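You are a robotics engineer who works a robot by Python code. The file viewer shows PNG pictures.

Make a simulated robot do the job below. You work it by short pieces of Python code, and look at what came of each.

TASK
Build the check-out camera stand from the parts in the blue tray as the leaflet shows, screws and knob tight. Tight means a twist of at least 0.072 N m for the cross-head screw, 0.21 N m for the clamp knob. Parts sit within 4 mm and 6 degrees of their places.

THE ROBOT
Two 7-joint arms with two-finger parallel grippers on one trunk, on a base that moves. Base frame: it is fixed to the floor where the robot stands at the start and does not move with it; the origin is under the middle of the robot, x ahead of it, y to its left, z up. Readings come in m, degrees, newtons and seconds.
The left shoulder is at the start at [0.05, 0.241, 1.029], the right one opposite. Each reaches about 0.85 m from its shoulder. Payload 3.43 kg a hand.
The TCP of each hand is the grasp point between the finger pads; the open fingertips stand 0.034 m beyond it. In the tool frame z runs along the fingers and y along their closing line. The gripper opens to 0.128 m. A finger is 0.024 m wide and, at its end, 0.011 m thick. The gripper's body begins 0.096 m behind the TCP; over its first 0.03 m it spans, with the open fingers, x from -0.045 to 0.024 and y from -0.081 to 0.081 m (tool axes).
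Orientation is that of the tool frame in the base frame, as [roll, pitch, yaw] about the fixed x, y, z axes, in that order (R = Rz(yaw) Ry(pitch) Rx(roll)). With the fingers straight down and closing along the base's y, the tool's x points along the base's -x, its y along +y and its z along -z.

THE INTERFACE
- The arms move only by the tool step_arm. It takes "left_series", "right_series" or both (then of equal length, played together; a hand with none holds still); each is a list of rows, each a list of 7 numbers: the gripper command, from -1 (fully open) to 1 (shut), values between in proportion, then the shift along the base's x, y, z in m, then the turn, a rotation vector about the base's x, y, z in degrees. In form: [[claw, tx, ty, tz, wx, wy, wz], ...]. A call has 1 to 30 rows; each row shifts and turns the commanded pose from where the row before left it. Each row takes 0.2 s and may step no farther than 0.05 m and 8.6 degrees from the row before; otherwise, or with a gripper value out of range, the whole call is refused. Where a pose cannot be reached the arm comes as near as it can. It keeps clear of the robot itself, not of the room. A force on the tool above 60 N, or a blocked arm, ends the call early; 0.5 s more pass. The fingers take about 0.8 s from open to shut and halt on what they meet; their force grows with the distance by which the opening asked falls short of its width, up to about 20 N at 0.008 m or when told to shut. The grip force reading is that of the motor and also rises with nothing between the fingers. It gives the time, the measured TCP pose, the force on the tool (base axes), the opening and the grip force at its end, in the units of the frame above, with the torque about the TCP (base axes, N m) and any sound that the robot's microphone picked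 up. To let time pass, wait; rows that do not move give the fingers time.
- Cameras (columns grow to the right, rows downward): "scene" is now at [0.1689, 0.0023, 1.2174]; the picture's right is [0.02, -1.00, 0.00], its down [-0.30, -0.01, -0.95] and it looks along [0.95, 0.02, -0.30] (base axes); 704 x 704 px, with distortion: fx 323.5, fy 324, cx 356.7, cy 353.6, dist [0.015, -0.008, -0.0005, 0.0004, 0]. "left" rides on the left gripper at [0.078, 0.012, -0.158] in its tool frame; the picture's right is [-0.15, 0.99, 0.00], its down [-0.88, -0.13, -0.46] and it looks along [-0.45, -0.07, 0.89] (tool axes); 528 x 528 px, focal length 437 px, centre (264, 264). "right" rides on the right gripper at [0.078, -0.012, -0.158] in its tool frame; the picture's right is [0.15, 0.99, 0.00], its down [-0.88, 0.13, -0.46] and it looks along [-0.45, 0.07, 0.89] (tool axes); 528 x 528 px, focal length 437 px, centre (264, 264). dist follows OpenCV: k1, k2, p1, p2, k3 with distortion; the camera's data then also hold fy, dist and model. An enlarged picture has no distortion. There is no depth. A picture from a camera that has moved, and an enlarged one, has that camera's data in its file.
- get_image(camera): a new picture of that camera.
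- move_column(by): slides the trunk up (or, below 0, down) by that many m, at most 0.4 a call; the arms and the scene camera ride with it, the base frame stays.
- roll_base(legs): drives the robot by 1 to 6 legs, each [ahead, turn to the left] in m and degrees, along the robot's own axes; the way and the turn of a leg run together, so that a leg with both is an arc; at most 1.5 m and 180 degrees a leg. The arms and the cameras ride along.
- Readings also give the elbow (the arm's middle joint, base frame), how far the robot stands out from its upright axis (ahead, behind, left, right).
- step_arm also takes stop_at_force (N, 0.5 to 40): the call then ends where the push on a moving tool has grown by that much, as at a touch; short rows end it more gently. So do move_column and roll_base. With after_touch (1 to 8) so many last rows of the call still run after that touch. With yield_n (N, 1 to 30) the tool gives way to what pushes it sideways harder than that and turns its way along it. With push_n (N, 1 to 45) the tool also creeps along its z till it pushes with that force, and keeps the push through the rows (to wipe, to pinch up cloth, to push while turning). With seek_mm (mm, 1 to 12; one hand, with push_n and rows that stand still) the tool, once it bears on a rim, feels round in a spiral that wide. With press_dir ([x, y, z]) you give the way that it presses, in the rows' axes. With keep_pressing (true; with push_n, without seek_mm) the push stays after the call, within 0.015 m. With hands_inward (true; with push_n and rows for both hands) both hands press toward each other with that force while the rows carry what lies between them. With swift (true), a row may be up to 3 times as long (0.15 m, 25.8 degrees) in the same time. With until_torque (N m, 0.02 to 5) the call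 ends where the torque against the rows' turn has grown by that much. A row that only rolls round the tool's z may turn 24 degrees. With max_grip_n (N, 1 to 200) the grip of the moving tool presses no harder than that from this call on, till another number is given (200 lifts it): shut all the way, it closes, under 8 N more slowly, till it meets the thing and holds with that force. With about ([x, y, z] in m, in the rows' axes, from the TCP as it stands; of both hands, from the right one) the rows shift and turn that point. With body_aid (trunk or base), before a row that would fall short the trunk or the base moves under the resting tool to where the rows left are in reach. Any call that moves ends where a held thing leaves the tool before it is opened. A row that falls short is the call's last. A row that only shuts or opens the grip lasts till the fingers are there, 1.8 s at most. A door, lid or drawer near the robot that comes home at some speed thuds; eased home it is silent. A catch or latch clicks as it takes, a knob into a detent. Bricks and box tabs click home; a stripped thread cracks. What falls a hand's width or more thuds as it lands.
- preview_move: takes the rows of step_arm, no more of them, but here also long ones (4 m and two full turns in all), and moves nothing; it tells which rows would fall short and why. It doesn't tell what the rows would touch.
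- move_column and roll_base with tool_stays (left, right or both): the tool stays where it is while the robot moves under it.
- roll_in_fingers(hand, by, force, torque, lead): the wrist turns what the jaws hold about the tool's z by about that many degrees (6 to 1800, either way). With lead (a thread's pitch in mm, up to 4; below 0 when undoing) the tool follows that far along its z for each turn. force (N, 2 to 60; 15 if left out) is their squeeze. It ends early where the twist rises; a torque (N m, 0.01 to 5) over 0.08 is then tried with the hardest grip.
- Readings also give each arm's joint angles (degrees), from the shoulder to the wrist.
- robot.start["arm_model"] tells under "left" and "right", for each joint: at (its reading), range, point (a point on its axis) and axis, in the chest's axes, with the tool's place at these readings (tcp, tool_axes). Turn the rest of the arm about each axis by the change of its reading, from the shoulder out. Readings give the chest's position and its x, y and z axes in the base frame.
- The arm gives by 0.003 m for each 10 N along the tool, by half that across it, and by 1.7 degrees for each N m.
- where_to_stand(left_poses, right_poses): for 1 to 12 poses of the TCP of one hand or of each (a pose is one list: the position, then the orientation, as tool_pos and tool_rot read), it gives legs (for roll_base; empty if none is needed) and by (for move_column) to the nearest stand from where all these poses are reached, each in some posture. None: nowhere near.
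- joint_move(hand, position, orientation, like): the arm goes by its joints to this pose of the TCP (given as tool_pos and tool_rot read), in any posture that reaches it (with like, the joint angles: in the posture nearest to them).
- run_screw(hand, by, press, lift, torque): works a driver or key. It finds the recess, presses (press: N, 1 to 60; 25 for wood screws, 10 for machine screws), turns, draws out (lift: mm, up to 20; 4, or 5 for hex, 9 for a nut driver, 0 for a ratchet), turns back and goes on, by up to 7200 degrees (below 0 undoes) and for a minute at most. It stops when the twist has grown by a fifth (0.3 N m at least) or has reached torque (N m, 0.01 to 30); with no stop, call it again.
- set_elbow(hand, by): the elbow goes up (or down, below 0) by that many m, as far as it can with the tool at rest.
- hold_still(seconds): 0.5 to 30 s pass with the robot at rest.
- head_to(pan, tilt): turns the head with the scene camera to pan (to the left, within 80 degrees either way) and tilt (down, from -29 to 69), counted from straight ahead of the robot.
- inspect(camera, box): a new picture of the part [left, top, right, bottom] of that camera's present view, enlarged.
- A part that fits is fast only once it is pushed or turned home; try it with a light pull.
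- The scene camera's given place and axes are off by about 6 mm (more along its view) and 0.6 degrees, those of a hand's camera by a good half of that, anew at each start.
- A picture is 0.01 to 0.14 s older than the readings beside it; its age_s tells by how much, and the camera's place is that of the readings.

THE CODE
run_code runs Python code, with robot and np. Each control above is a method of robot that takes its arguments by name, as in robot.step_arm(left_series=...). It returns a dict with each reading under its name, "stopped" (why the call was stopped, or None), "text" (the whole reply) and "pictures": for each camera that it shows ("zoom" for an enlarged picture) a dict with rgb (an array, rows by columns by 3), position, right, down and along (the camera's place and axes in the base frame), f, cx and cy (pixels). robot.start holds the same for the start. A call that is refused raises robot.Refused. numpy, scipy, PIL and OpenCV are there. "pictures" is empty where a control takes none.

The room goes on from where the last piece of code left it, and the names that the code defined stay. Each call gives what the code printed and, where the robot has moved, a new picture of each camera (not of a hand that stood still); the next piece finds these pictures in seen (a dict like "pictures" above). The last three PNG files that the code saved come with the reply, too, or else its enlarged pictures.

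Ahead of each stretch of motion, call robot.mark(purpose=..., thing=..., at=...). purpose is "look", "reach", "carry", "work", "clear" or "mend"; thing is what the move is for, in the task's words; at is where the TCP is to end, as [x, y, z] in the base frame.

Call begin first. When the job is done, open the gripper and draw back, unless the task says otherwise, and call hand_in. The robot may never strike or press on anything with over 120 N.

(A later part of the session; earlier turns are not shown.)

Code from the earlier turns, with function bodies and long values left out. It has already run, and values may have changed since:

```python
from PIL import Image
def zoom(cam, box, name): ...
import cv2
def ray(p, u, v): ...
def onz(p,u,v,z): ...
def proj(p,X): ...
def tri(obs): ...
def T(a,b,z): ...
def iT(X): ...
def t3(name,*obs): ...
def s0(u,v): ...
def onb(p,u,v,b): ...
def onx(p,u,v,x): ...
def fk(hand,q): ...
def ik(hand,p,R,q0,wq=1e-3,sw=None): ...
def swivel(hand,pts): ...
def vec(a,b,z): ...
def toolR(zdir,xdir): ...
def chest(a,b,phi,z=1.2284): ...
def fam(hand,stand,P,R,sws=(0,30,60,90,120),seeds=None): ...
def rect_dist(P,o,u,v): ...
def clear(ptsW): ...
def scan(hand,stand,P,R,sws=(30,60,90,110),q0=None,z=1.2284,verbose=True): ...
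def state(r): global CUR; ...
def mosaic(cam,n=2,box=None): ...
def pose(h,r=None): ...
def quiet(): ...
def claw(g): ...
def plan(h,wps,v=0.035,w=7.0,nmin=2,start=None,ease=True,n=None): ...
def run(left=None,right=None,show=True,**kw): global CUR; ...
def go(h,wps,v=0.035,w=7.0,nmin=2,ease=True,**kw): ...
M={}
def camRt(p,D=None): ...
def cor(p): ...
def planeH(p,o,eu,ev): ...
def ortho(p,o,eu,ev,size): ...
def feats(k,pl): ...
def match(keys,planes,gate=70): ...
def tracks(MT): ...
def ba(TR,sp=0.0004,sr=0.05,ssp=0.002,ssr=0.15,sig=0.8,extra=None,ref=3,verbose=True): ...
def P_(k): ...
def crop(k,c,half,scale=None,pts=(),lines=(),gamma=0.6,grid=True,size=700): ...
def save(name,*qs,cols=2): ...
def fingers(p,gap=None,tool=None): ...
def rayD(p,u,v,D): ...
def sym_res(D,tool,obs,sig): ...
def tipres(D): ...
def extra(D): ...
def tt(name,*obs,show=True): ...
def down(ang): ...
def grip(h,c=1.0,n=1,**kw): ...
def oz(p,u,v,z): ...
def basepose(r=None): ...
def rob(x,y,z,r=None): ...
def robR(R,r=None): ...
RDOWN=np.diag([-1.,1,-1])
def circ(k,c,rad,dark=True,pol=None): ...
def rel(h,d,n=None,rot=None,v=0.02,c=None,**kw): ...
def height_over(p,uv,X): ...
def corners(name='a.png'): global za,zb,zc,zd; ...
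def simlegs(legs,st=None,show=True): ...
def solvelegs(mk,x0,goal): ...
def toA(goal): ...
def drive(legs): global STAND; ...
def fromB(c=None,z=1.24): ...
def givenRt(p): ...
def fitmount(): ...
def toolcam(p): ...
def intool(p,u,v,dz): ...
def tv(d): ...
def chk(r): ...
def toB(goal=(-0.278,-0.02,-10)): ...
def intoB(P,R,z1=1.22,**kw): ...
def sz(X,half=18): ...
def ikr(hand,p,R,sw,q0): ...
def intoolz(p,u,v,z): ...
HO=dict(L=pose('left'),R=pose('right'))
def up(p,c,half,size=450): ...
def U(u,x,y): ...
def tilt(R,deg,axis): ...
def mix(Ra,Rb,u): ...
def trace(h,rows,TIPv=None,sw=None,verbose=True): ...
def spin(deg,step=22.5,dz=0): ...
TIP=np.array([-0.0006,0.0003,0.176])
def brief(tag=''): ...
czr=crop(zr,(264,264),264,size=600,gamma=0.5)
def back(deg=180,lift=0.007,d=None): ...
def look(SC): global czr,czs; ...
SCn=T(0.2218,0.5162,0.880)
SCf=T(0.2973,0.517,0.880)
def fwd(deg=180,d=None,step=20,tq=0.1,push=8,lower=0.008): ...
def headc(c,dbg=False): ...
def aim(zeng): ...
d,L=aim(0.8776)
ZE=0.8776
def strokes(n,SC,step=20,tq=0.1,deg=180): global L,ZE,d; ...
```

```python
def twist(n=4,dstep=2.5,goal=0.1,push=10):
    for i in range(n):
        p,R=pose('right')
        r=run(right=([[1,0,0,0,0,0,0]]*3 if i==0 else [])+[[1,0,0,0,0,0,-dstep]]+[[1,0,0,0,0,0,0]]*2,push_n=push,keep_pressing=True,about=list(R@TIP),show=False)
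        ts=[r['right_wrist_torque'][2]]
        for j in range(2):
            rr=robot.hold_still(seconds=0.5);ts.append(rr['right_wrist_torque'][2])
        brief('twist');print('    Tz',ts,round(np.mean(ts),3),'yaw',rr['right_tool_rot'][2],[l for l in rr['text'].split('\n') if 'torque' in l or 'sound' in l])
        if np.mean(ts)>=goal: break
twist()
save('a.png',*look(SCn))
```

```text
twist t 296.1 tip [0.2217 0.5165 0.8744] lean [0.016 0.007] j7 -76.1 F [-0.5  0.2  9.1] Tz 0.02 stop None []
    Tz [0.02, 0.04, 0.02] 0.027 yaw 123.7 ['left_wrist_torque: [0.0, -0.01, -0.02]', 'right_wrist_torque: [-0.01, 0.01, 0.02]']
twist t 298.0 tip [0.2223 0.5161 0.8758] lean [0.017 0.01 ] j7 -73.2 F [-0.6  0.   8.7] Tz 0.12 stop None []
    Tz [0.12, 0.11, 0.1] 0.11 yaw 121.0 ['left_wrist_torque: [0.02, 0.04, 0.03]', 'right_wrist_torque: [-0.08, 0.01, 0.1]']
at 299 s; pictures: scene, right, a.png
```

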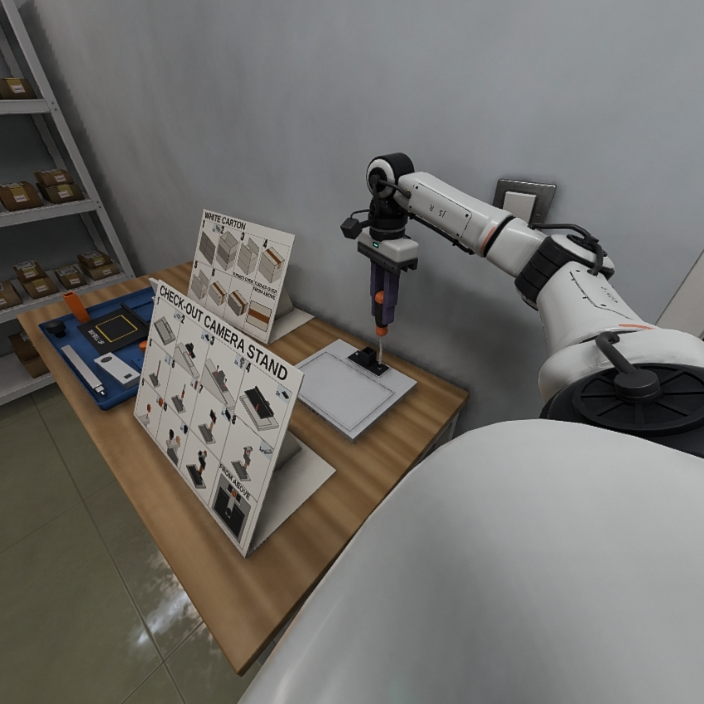

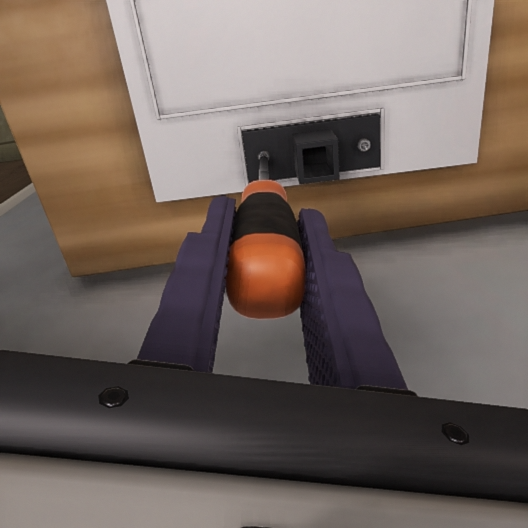

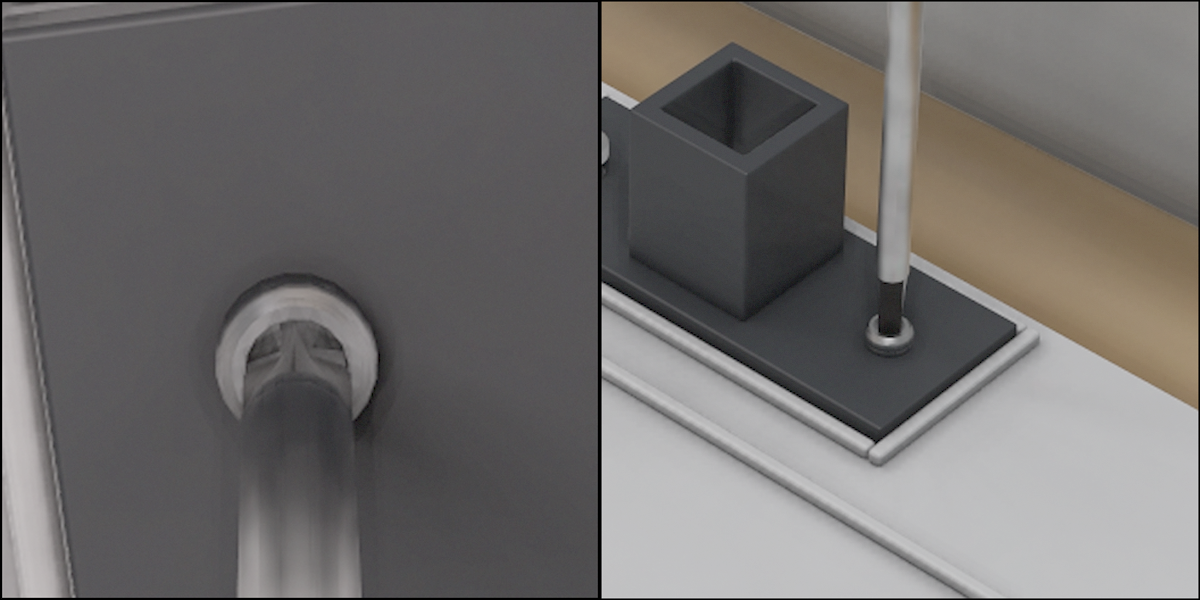

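```python
robot.mark(purpose="carry", thing="screwdriver to the far screw", at=[*T(0.2973,0.517,1.064)])
p,R=pose('right');Rf=down(4.6)
run(right=[[1,0,0,0.004,0,0,2],[1,0,0,0.008,0,0,0]],show=False)
chk(go('right',[(T(0.225,0.516,0.925)-Rf@TIP,mix(R,Rf,0.5),None),(T(0.293,0.5168,0.925)-Rf@TIP,Rf,None),(T(0.2973,0.5168,0.905)-Rf@TIP,None,None),(T(0.2973,0.5168,0.887)-Rf@TIP,None,None)],v=0.025))
save('a.png',*look(SCf));ZE=0.8797;d,L=aim(ZE)
```

```text
t 301.9 stop None | base [-0.277 -0.015] phi -9.1 out [0.553, 0.28, 0.571, 0.664] cz 1.2323
 left: tcp [ 0.1051 -0.2694  1.2677] rot [-179.5  -45.   -34. ] gap 0.0495 gf 0.1 F [-0.7  0.3  1.6] q [ 130.   62. -105.   97.  -33.   80.  -52.] elb [-0.18 -0.54  1.34]
 right: tcp [0.2973 0.5142 1.0627] rot [-179.9    0.3  132.2] gap 0.0289 gf 20.4 F [ 0.5  0.7 -0.5] q [  79.   59.  -48.   46. -118.  108.  -96.] elb [0.02 0.44 1.22]
 >> right joints allow a turn about the tool's z of: [270.0, -70.0]
 >> stops so far: 1
   head px [318. 372.] score 1105 r 80 L 7.0 shift mm [0.9 1.6 0. ]
at 302 s; pictures: scene, right, a.png
```

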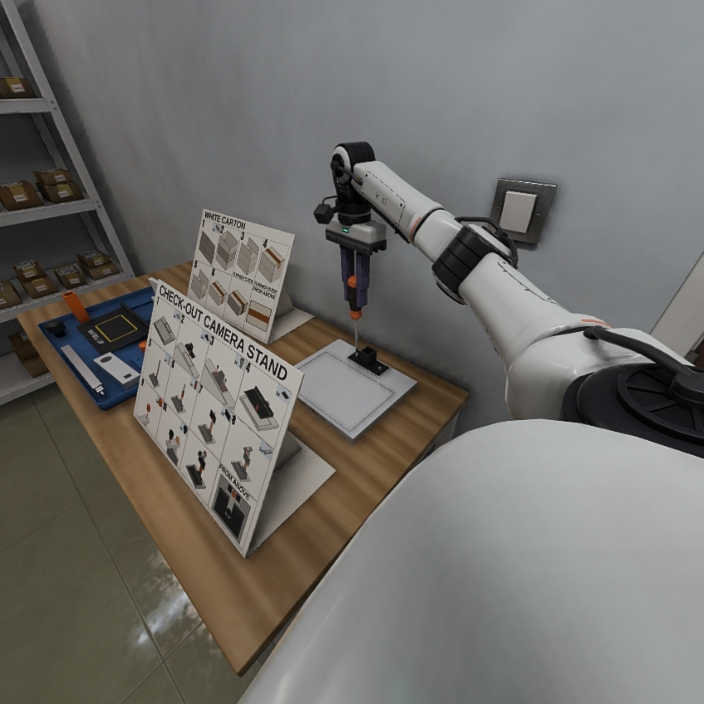

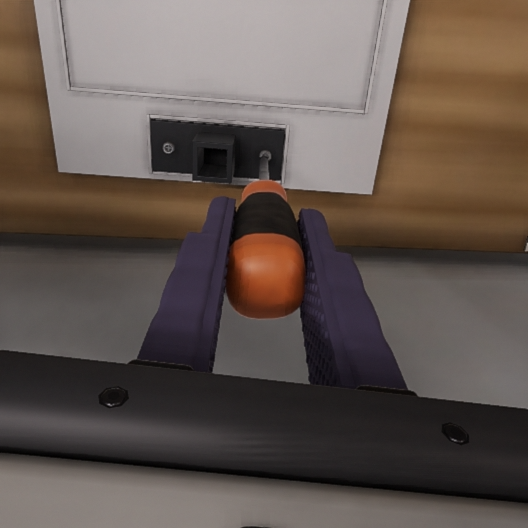

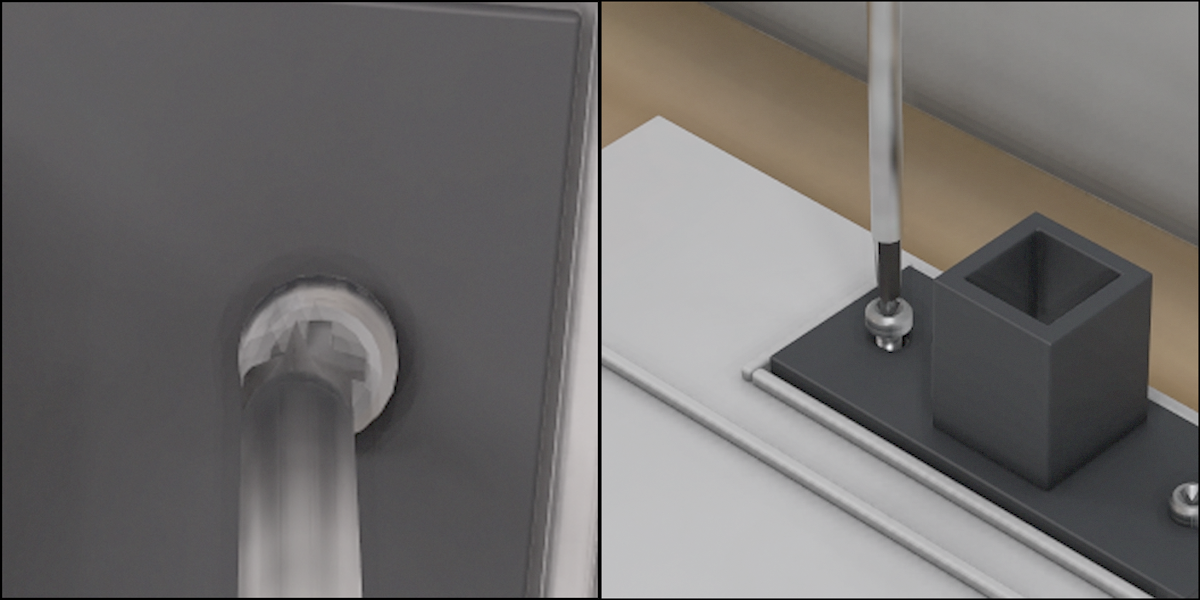

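```python
robot.mark(purpose="work", thing="far cross-head screw", at=[*T(0.2973,0.517,1.051)])
r=chk(fwd(deg=115,d=d*0.9,lower=L/1000+0.001));p,R=pose('right');ZE=(p+R@TIP)[2]
if ZE<0.8812:
    back(lift=0.010);look(SCf);d,L=aim(ZE)
    strokes(4,SCf)
else: save('a.png',*look(SCf))
print(iT(np.array(CUR['right_elbow'])),CUR['right_joint angles'])
```

```text
turn t 304.7 tip [0.2983 0.5184 0.8796] lean [-0.003  0.008] j7 16.2 F [0.2 0.2 5.3] Tz -0.01 stop None []
back t 307.5 tip [0.2973 0.52   0.8847] lean [0.004 0.   ] j7 -161.5 F [-0.8  1.3 -0.7] Tz -0.01 stop None []
   head px [348. 320.] score 1175 r 78 L 5.1 shift mm [-0.4 -2.7 -0. ]
turn t 310.9 tip [0.2978 0.5178 0.8793] lean [0.003 0.006] j7 17.8 F [0.9 0.1 6.8] Tz -0.01 stop None []
back t 313.5 tip [0.3    0.5194 0.8847] lean [0.007 0.006] j7 -160.8 F [-0.  -0.9 -0.6] Tz 0.01 stop None []
   head px [340. 302.] score 1175 r 78 L 5.4 shift mm [-1.3 -2.6 -0. ]
turn t 316.8 tip [0.297  0.5186 0.8792] lean [-0.008 -0.003] j7 16.7 F [-1.2  0.9  6.8] Tz 0.02 stop None []
back t 319.2 tip [0.2961 0.5188 0.885 ] lean [-0.     0.004] j7 -160.4 F [ 1.5 -0.4 -0.4] Tz 0.02 stop None []
   head px [312. 356.] score 1175 r 78 L 5.9 shift mm [ 0.8 -0.3 -0. ]
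turn t 322.5 tip [0.298  0.518  0.8783] lean [-0.003 -0.006] j7 17.3 F [ 0.2 -1.1  7. ] Tz 0.01 stop None []
back t 324.9 tip [0.2955 0.5172 0.8824] lean [ 0.002 -0.001] j7 -159.9 F [-0.9  0.8 -1.3] Tz -0.02 stop None []
   head px [330. 378.] score 1029 r 78 L 3.9 shift mm [ 1.6 -0.9  0. ]
turn t 328.3 tip [0.2976 0.5182 0.878 ] lean [0.006 0.011] j7 19.3 F [-0.3  0.7  6.8] Tz -0.03 stop None []
back t 330.8 tip [0.2996 0.5199 0.8835] lean [0.002 0.001] j7 -161.5 F [-0.  -1.2 -0.8] Tz 0.0 stop None []
   head px [344. 292.] score 1175 r 78 L 5.4 shift mm [-1.7 -3.  -0. ]
[0.0136 0.4445 1.2315] [87.3, 61.1, -66.5, 43.1, -106.7, 103.2, -161.5]
at 331 s; pictures: scene, right, left, a.png
```

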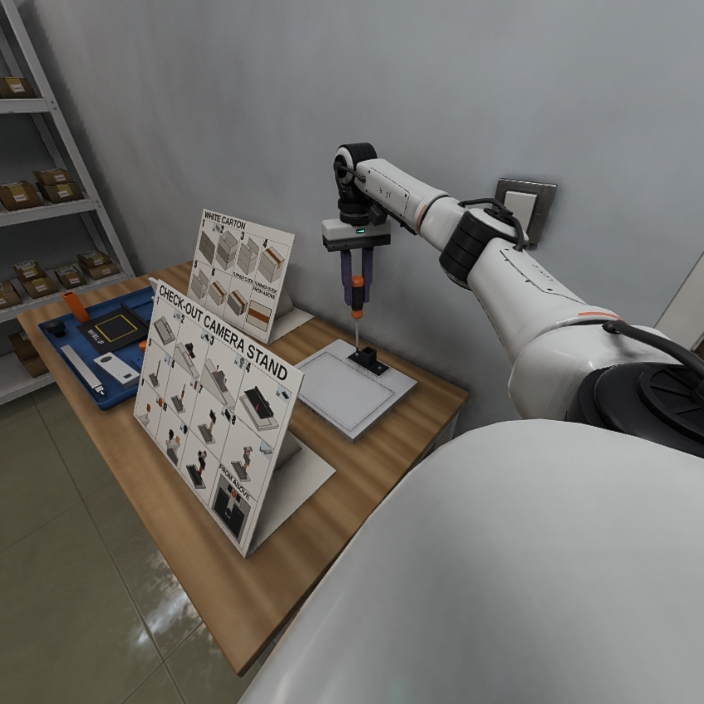

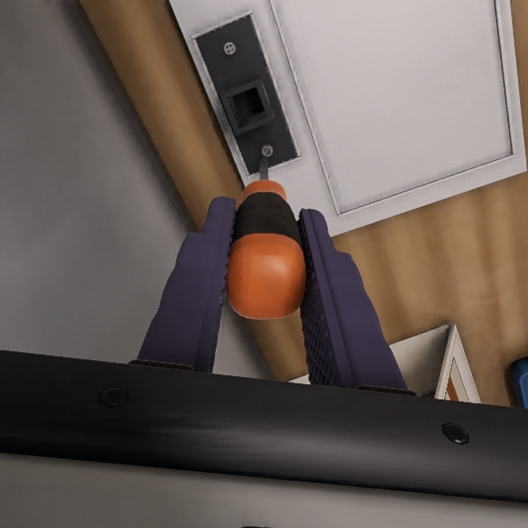

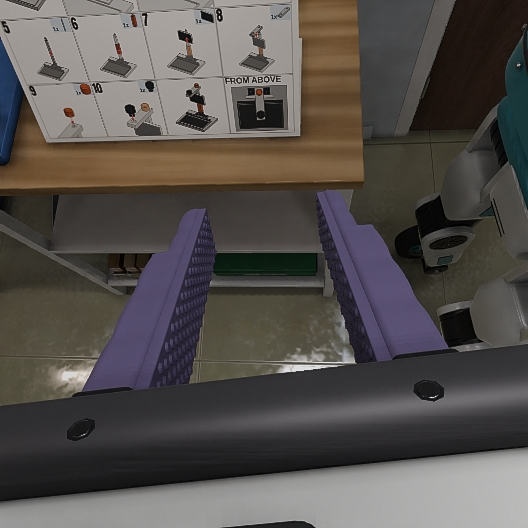

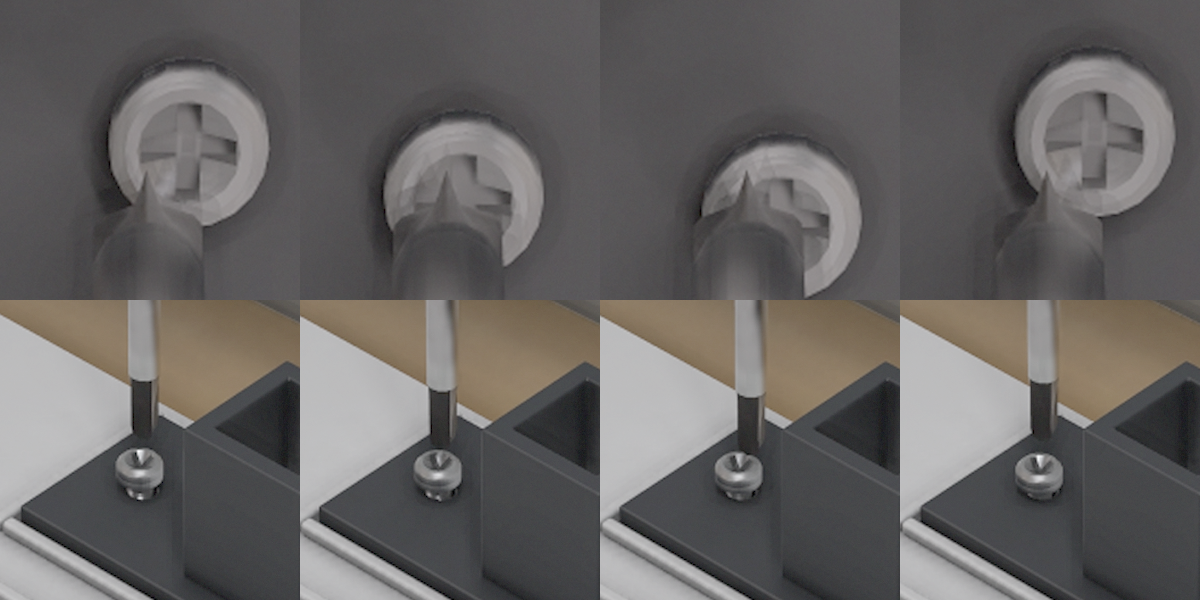

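```python
strokes(4,SCf)
if not CUR['stopped']: strokes(3,SCf,step=8)
print(iT(np.array(CUR['right_elbow'])),CUR['right_joint angles'])
```

```text
turn t 334.2 tip [0.2976 0.5192 0.8763] lean [-0.005 -0.003] j7 17.3 F [-0.3 -0.3  6. ] Tz -0.02 stop None []
back t 336.8 tip [0.2975 0.517  0.8818] lean [-0.003  0.005] j7 -160.1 F [ 0.9 -0.3 -1.4] Tz -0.03 stop None []
   head px [308. 362.] score 1175 r 78 L 4.8 shift mm [ 0.7 -0.1 -0. ]
turn t 340.3 tip [0.2989 0.5175 0.8764] lean [ 0.006 -0.003] j7 18.6 F [ 0.6 -0.   6.5] Tz 0.06 stop None []
back t 342.9 tip [0.2976 0.5172 0.8823] lean [ 0.002 -0.001] j7 -160.4 F [ 0.  -0.7 -1.8] Tz -0.01 stop None []
   head px [312. 338.] score 1175 r 78 L 5.8 shift mm [-0.1 -0.6  0. ]
turn t 346.4 tip [0.2981 0.518  0.8759] lean [-0.001  0.009] j7 19.2 F [-0.3  0.4  8.3] Tz 0.03 stop None []
back t 348.8 tip [0.2977 0.5217 0.883 ] lean [-0.003  0.002] j7 -161.6 F [-0.   0.8 -0.5] Tz 0.01 stop None []
   head px [350. 310.] score 1175 r 76 L 7.0 shift mm [-0.5 -2.8 -0. ]
turn t 352.1 tip [0.2976 0.5171 0.8758] lean [ 0.01  -0.003] j7 19.2 F [0.6 1.2 7.3] Tz 0.03 stop None []
back t 354.7 tip [0.2989 0.5173 0.882 ] lean [ 0.002 -0.001] j7 -160.7 F [-0.1 -0.6 -0.1] Tz -0.02 stop None []
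   head px [300. 314.] score 1175 r 78 L 6.3 shift mm [-1.3 -0.5 -0. ]
turn t 361.0 tip [0.2977 0.5176 0.875 ] lean [-0.003  0.006] j7 18.8 F [-1.7  1.7  6.3] Tz 0.02 stop None []
back t 363.4 tip [0.2978 0.5194 0.8816] lean [ 0.    -0.004] j7 -161.0 F [ 0.7 -1.1 -0.8] Tz -0.03 stop None []
   head px [324. 316.] score 1175 r 78 L 6.4 shift mm [-0.7 -1.5  0. ]
turn t 367.1 tip [0.2977 0.5173 0.875 ] lean [-0.001  0.003] j7 -85.9 F [-0.4  0.4 -0.3] Tz 0.02 stop stopped in row 13 (right hand): the torque grew by the amount asked; the commanded pose is now the measured one []
[0.0119 0.4468 1.229 ] [85.1, 61.6, -64.9, 45.1, -106.8, 102.9, -85.9]
at 367 s; pictures: scene, right, left, a.png
```

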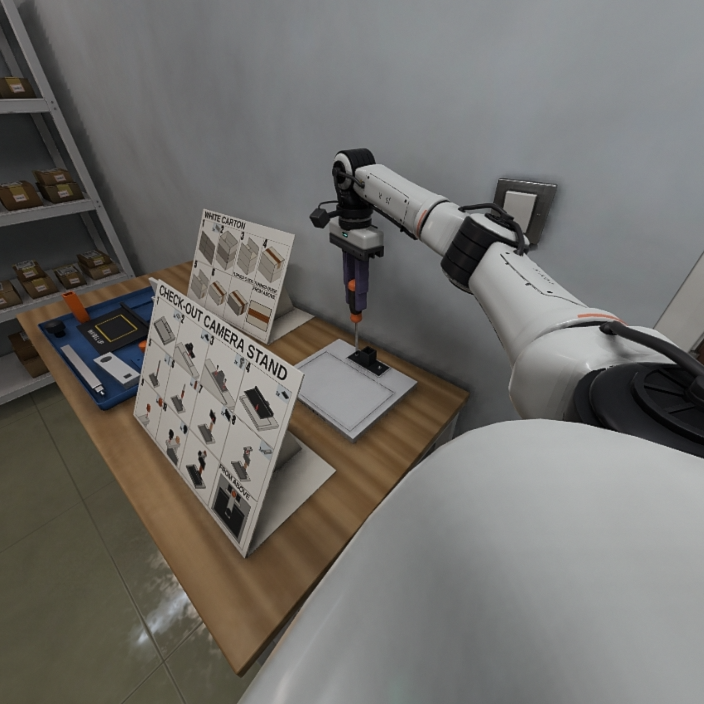

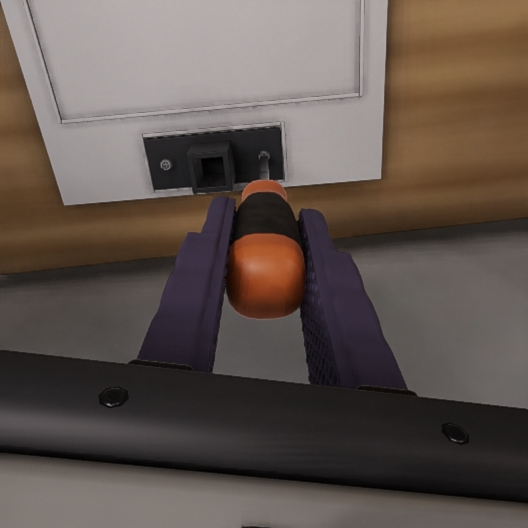

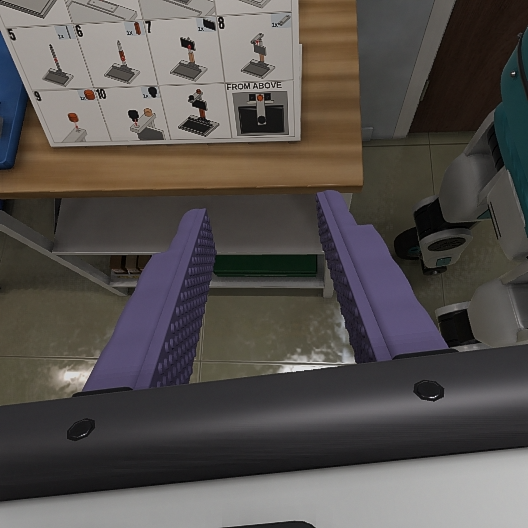

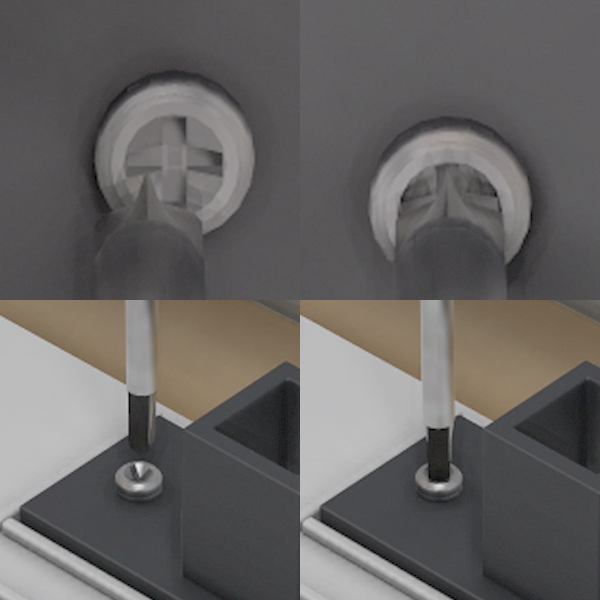

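```python
twist(n=5,dstep=2.5,goal=0.1)
save('a.png',*look(SCf))
```

```text
twist t 368.5 tip [0.2976 0.5172 0.875 ] lean [-0.001  0.005] j7 -84.1 F [-0.3  1.5  9.7] Tz 0.05 stop None []
    Tz [0.05, -0.03, 0.03] 0.017 yaw 120.9 ['left_wrist_torque: [-0.01, -0.01, -0.02]', 'right_wrist_torque: [-0.15, 0.0, 0.03]']
twist t 370.4 tip [0.2977 0.5168 0.875 ] lean [-0.001  0.003] j7 -81.6 F [-0.6 -0.1  9.9] Tz 0.08 stop None []
    Tz [0.08, 0.1, 0.06] 0.08 yaw 118.6 ['left_wrist_torque: [0.01, 0.05, -0.02]', 'right_wrist_torque: [-0.15, 0.04, 0.06]']
twist t 372.2 tip [0.298  0.5179 0.8766] lean [-0.001  0.002] j7 -79.5 F [0.1 0.1 8.7] Tz 0.12 stop None []
    Tz [0.12, 0.1, 0.11] 0.11 yaw 116.0 ['left_wrist_torque: [0.01, -0.01, 0.01]', 'right_wrist_torque: [-0.16, 0.05, 0.11]']
at 373 s; pictures: scene, right, a.png
```

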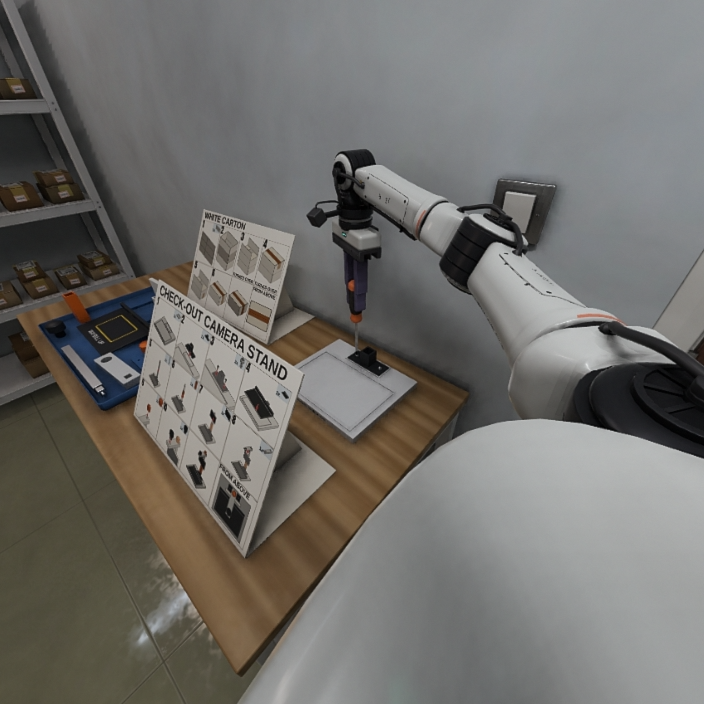

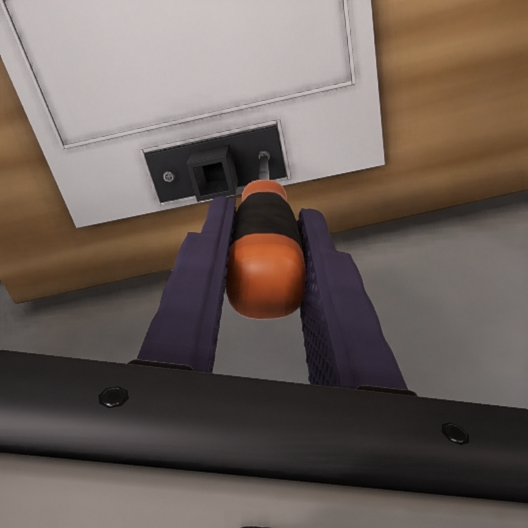

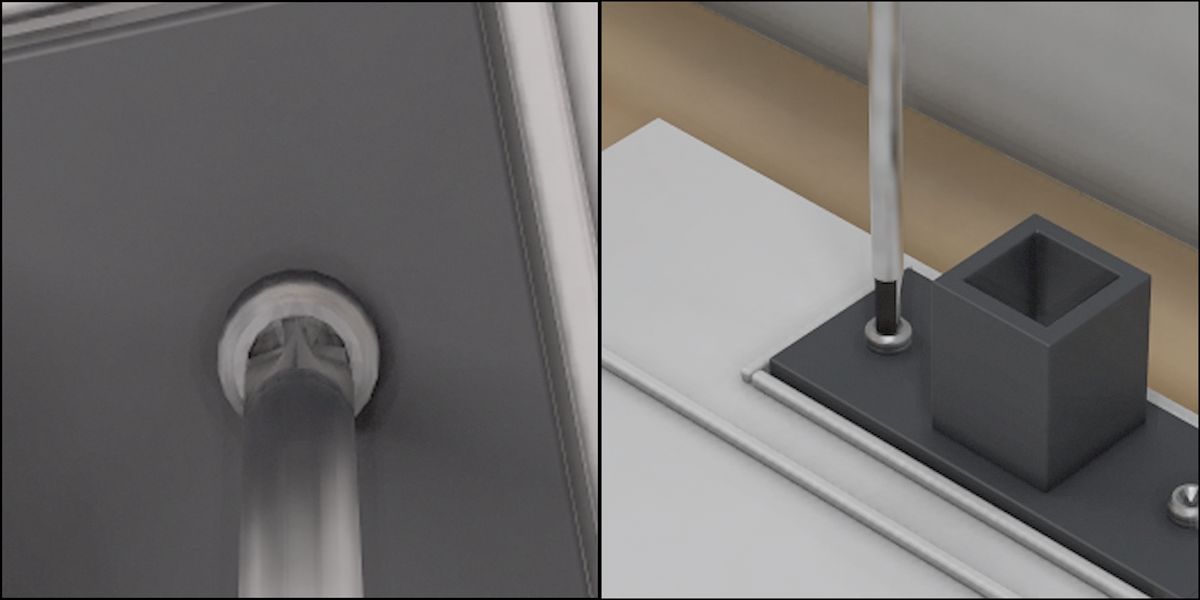

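```python
robot.mark(purpose="carry", thing="screwdriver back to the left hand", at=[*HO['R'][0]])
run(right=[[1,0,0,0.004,0,0,3],[1,0,0,0.008,0,0,0]],show=False)
p,R=pose('right');pH,RH=HO['R']
wps=[(p+[0,0,0.045],None,None),(T(0.25,0.46,1.19),down(-20),None),(T(0.20,0.32,1.325),down(-70),None),(T(0.17,0.16,1.345),mix(RH,down(-90),0.85),None),(T(0.14,-0.04,1.31),mix(RH,down(-90),0.35),None),(pH-RH[:,2]*0.05,RH,None),(pH,RH,None)]
rrows=plan('right',wps,v=0.04,w=8)
pL,RL=HO['L'];lrows=plan('left',[(pL-RL[:,2]*0.065,RL,None)],n=10)
print(len(rrows),robot.preview_move(right_series=rrows[:30])['text'])
chk(run(left=lrows,right=rrows))
M['L28']=mosaic('left',3,[0,0,528,400])
save('a.png',crop('L27',(700,560),560,size=700),crop('L28',(700,560),560,size=700))
```

```text
28 every row is in reach
t 380.8 stop None | base [-0.277 -0.015] phi -9.1 out [0.484, 0.28, 0.577, 0.422] cz 1.2324
 left: tcp [ 0.1052 -0.2702  1.2362] rot [-179.4  -45.   -34.2] gap 0.0495 gf 0.1 F [-0.9  0.7 -0.3] q [ 127.   64. -105.  100.  -36.   77.  -53.] elb [-0.19 -0.55  1.32]
 right: tcp [ 0.1207 -0.1634  1.2153] rot [ 134.8    0.3 -123.8] gap 0.0289 gf 20.3 F [-0.4  0.1 -0.6] q [ 127.   25. -108.  100.  -34.   44. -124.] elb [0.06 0.29 1.4 ]
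 >> left joints allow a turn about the tool's z of: [130.0, -240.0]
 >> right joints allow a turn about the tool's z of: [340.0, -60.0]
 >> stops so far: 1
at 381 s; pictures: scene, right, left, a.png
```

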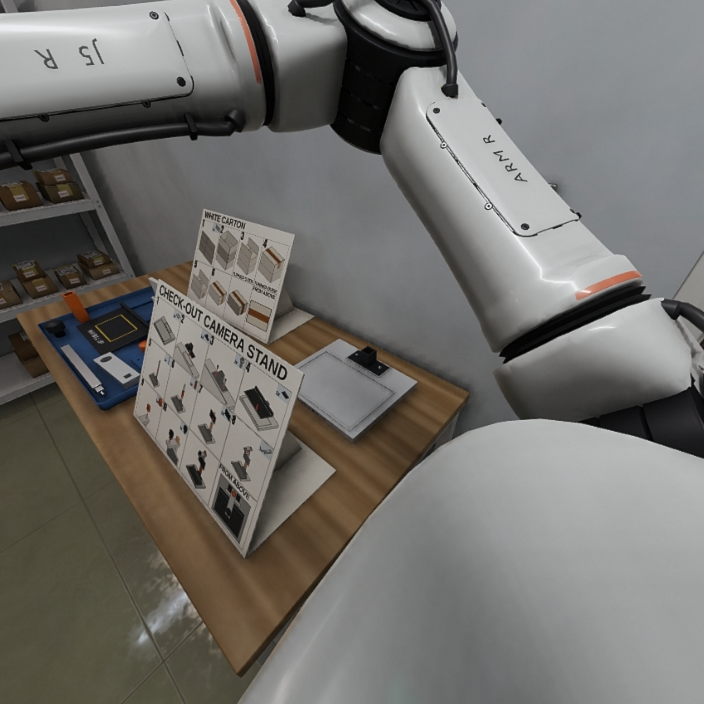

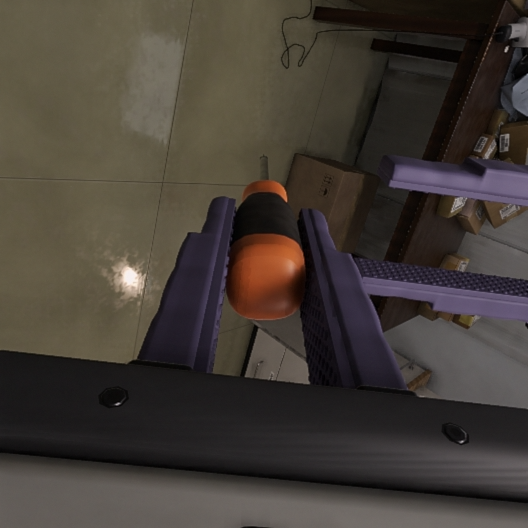

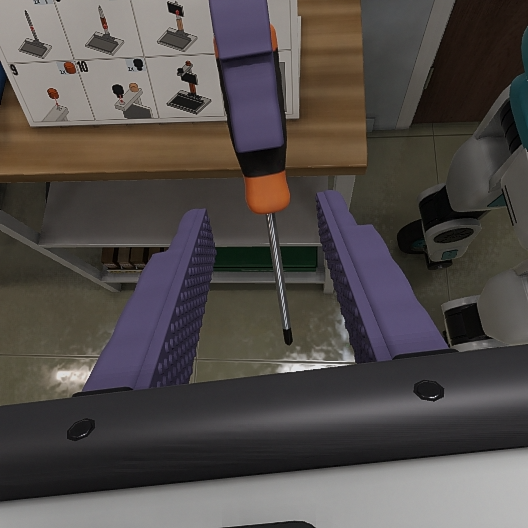

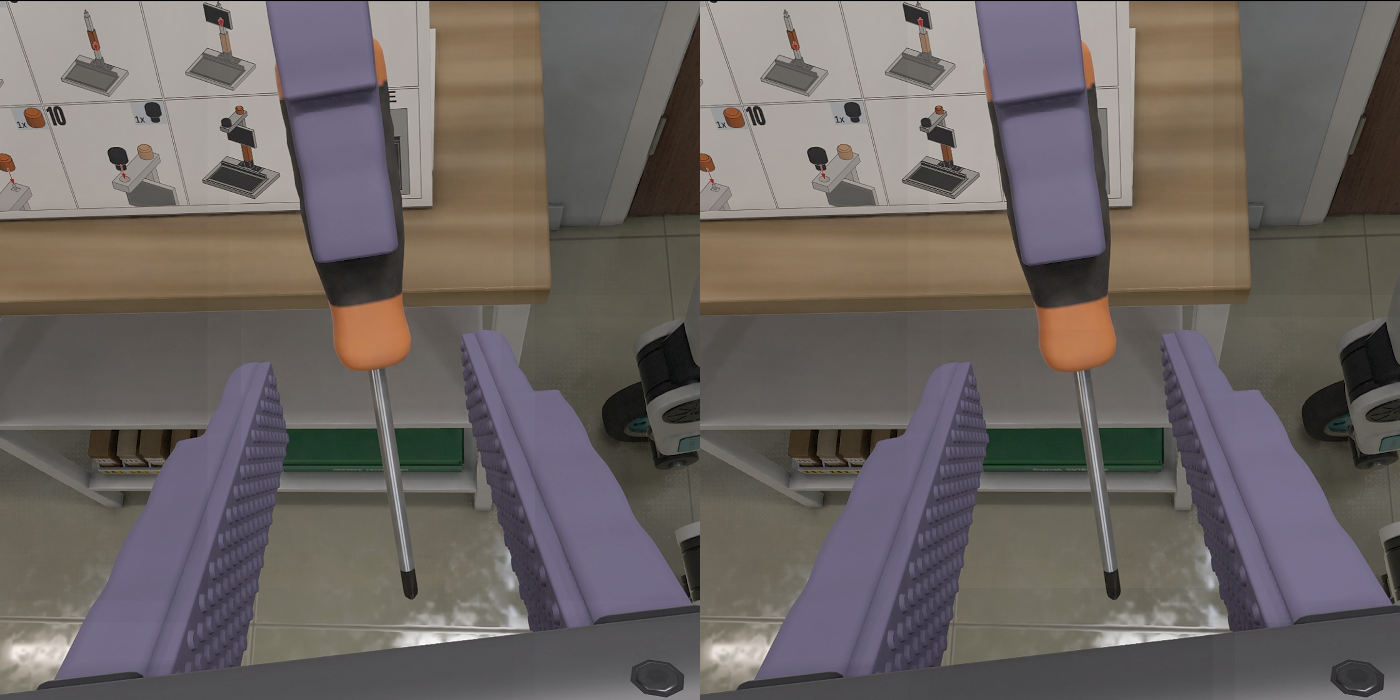

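```python
pL,RL=pose('left')
robot.mark(purpose="reach", thing="screwdriver", at=[*(pL+RL[:,2]*0.065)])
chk(go('left',[(pL+RL[:,2]*0.065+RL[:,1]*0.0015,None,claw(0.044))],v=0.025,show=False))
grip('left')
M['L29']=mosaic('left',2,[90,0,440,350])
if 0.023<CUR['left_finger_gap']<0.030 and CUR['left_grasp_force']>15:
    robot.mark(purpose="clear", thing="screwdriver (right hand lets go)", at=[*rob(0.37,-0.2,1.24)])
    run(right=[[claw(0.05),0,0,0,0,0,0]],show=False)
    p,R=pose('right');chk(go('right',[(p-R[:,2]*0.085,None,None),(rob(0.37,-0.2,1.26),robR(RDOWN),claw(0.035))],v=0.04,w=8))
M['L30']=mosaic('left',2,[90,0,440,350])
save('a.png',crop('L23',(470,470),470,size=500),crop('L29',(470,470),470,size=500),crop('L30',(470,470),470,size=500),cols=3)
```

```text
t 382.7 stop None | base [-0.277 -0.015] phi -9.1 out [0.483, 0.28, 0.572, 0.422] cz 1.2328
 left: tcp [ 0.1118 -0.2244  1.1905] rot [-179.6  -45.1  -34.1] gap 0.0265 gf 19.9 F [ 0.3 -0.4  0.2] q [ 123.   61. -108.  107.  -38.   66.  -51.] elb [-0.17 -0.55  1.32]
 right: tcp [ 0.1207 -0.1633  1.2153] rot [ 134.8    0.3 -123.8] gap 0.0289 gf 19.6 F [-0.1  0.1 -1.1] q [ 127.   25. -109.  100.  -34.   44. -124.] elb [0.06 0.29 1.4 ]
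 >> left_mean force: [0.05, -0.04, -0.13]
 >> right_mean force: [0.12, 0.4, -0.87]
 >> left joints allow a turn about the tool's z of: [130.0, -240.0]
 >> stops so far: 1
t 386.2 stop None | base [-0.277 -0.015] phi -9.1 out [0.483, 0.28, 0.572, 0.499] cz 1.2323
 left: tcp [ 0.112  -0.2243  1.19  ] rot [-179.6  -44.9  -34.1] gap 0.0264 gf 20.0 F [ 0.  -0.3  0.1] q [ 123.   61. -108.  107.  -38.   66.  -51.] elb [-0.17 -0.55  1.32]
 right: tcp [0.1194 0.1193 1.2603] rot [ 179.7    0.1 -124. ] gap 0.039 gf 0.1 F [-1.   1.   0.6] q [ 150.   40. -118.  101.  -45.   97. -127.] elb [-0.04  0.37  1.44]
 >> right joints allow a turn about the tool's z of: [310.0, -50.0]
 >> stops so far: 1
at 386 s; pictures: scene, right, left, a.png
```

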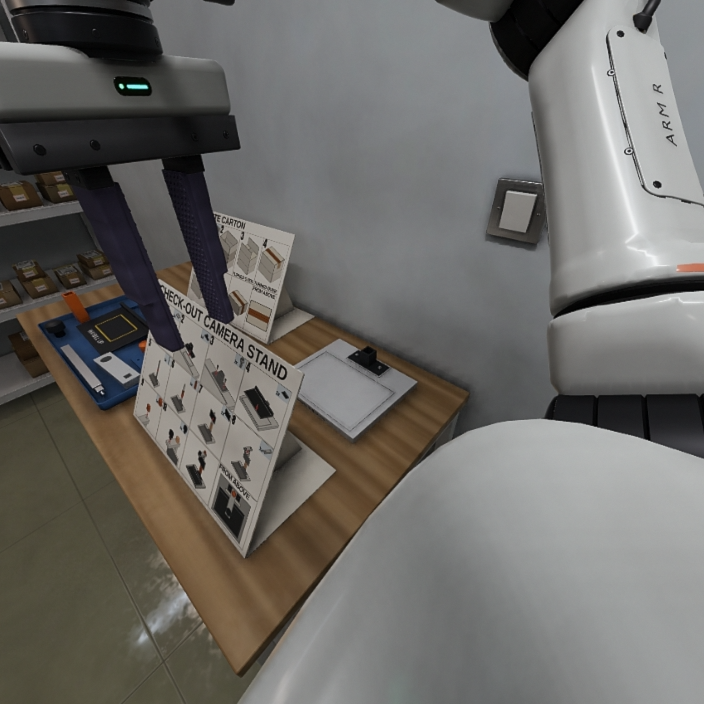

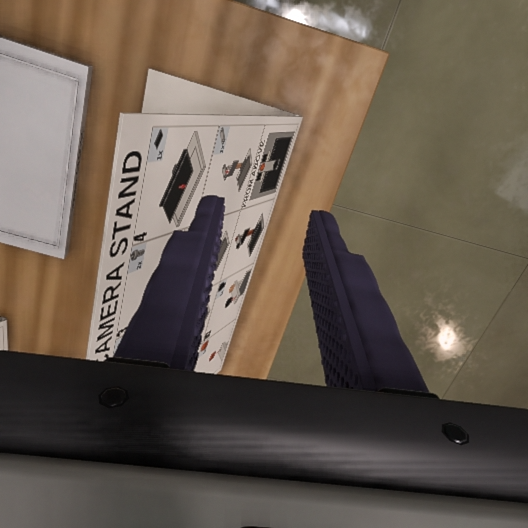

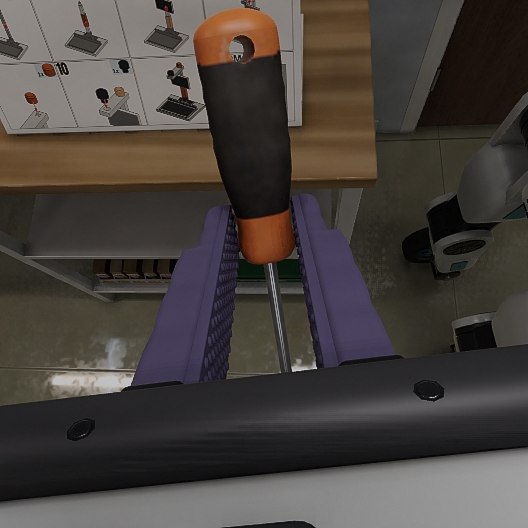

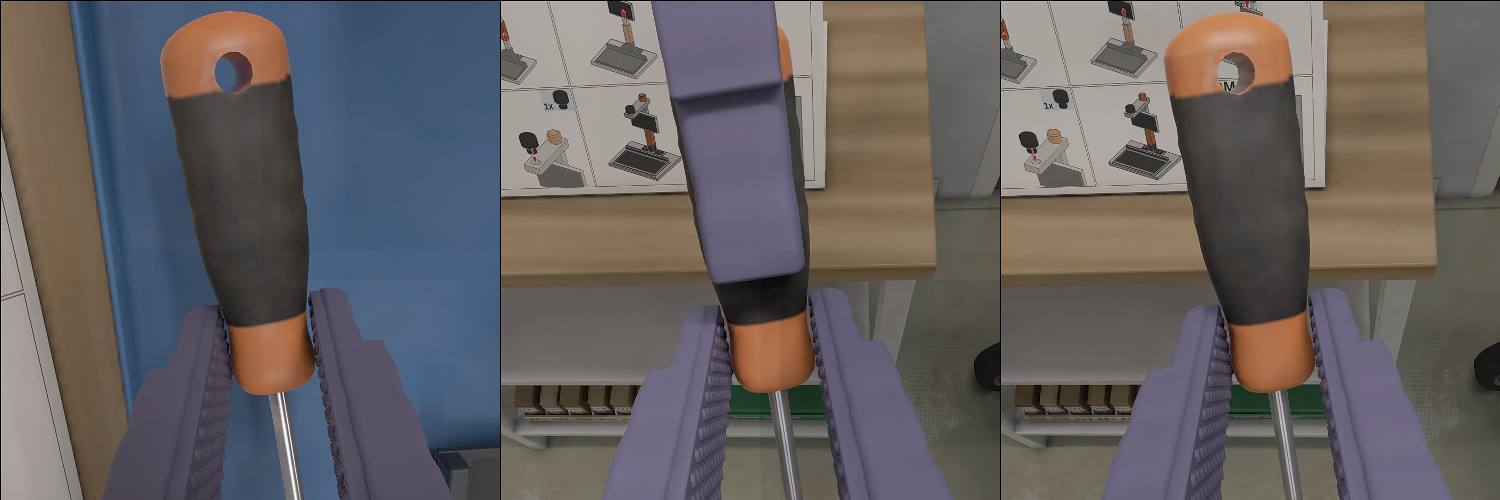

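```python
a1=crop('S17',T(0.92,0.16,0.86),330,size=900);a2=crop('L3',T(0.92,0.16,0.86),300,size=900)
save('a.png',a1,a2)
b1=crop('S3',T(0.77,0.045,0.865),400,size=1600);b2=crop('L3',T(0.77,0.045,0.865),340,size=1600)
Image.fromarray(np.vstack([b1['rgb'][650:950],b2['rgb'][550:1050]])).save('b.png')
```

```text
at 386 s; pictures: a.png, b.png
```

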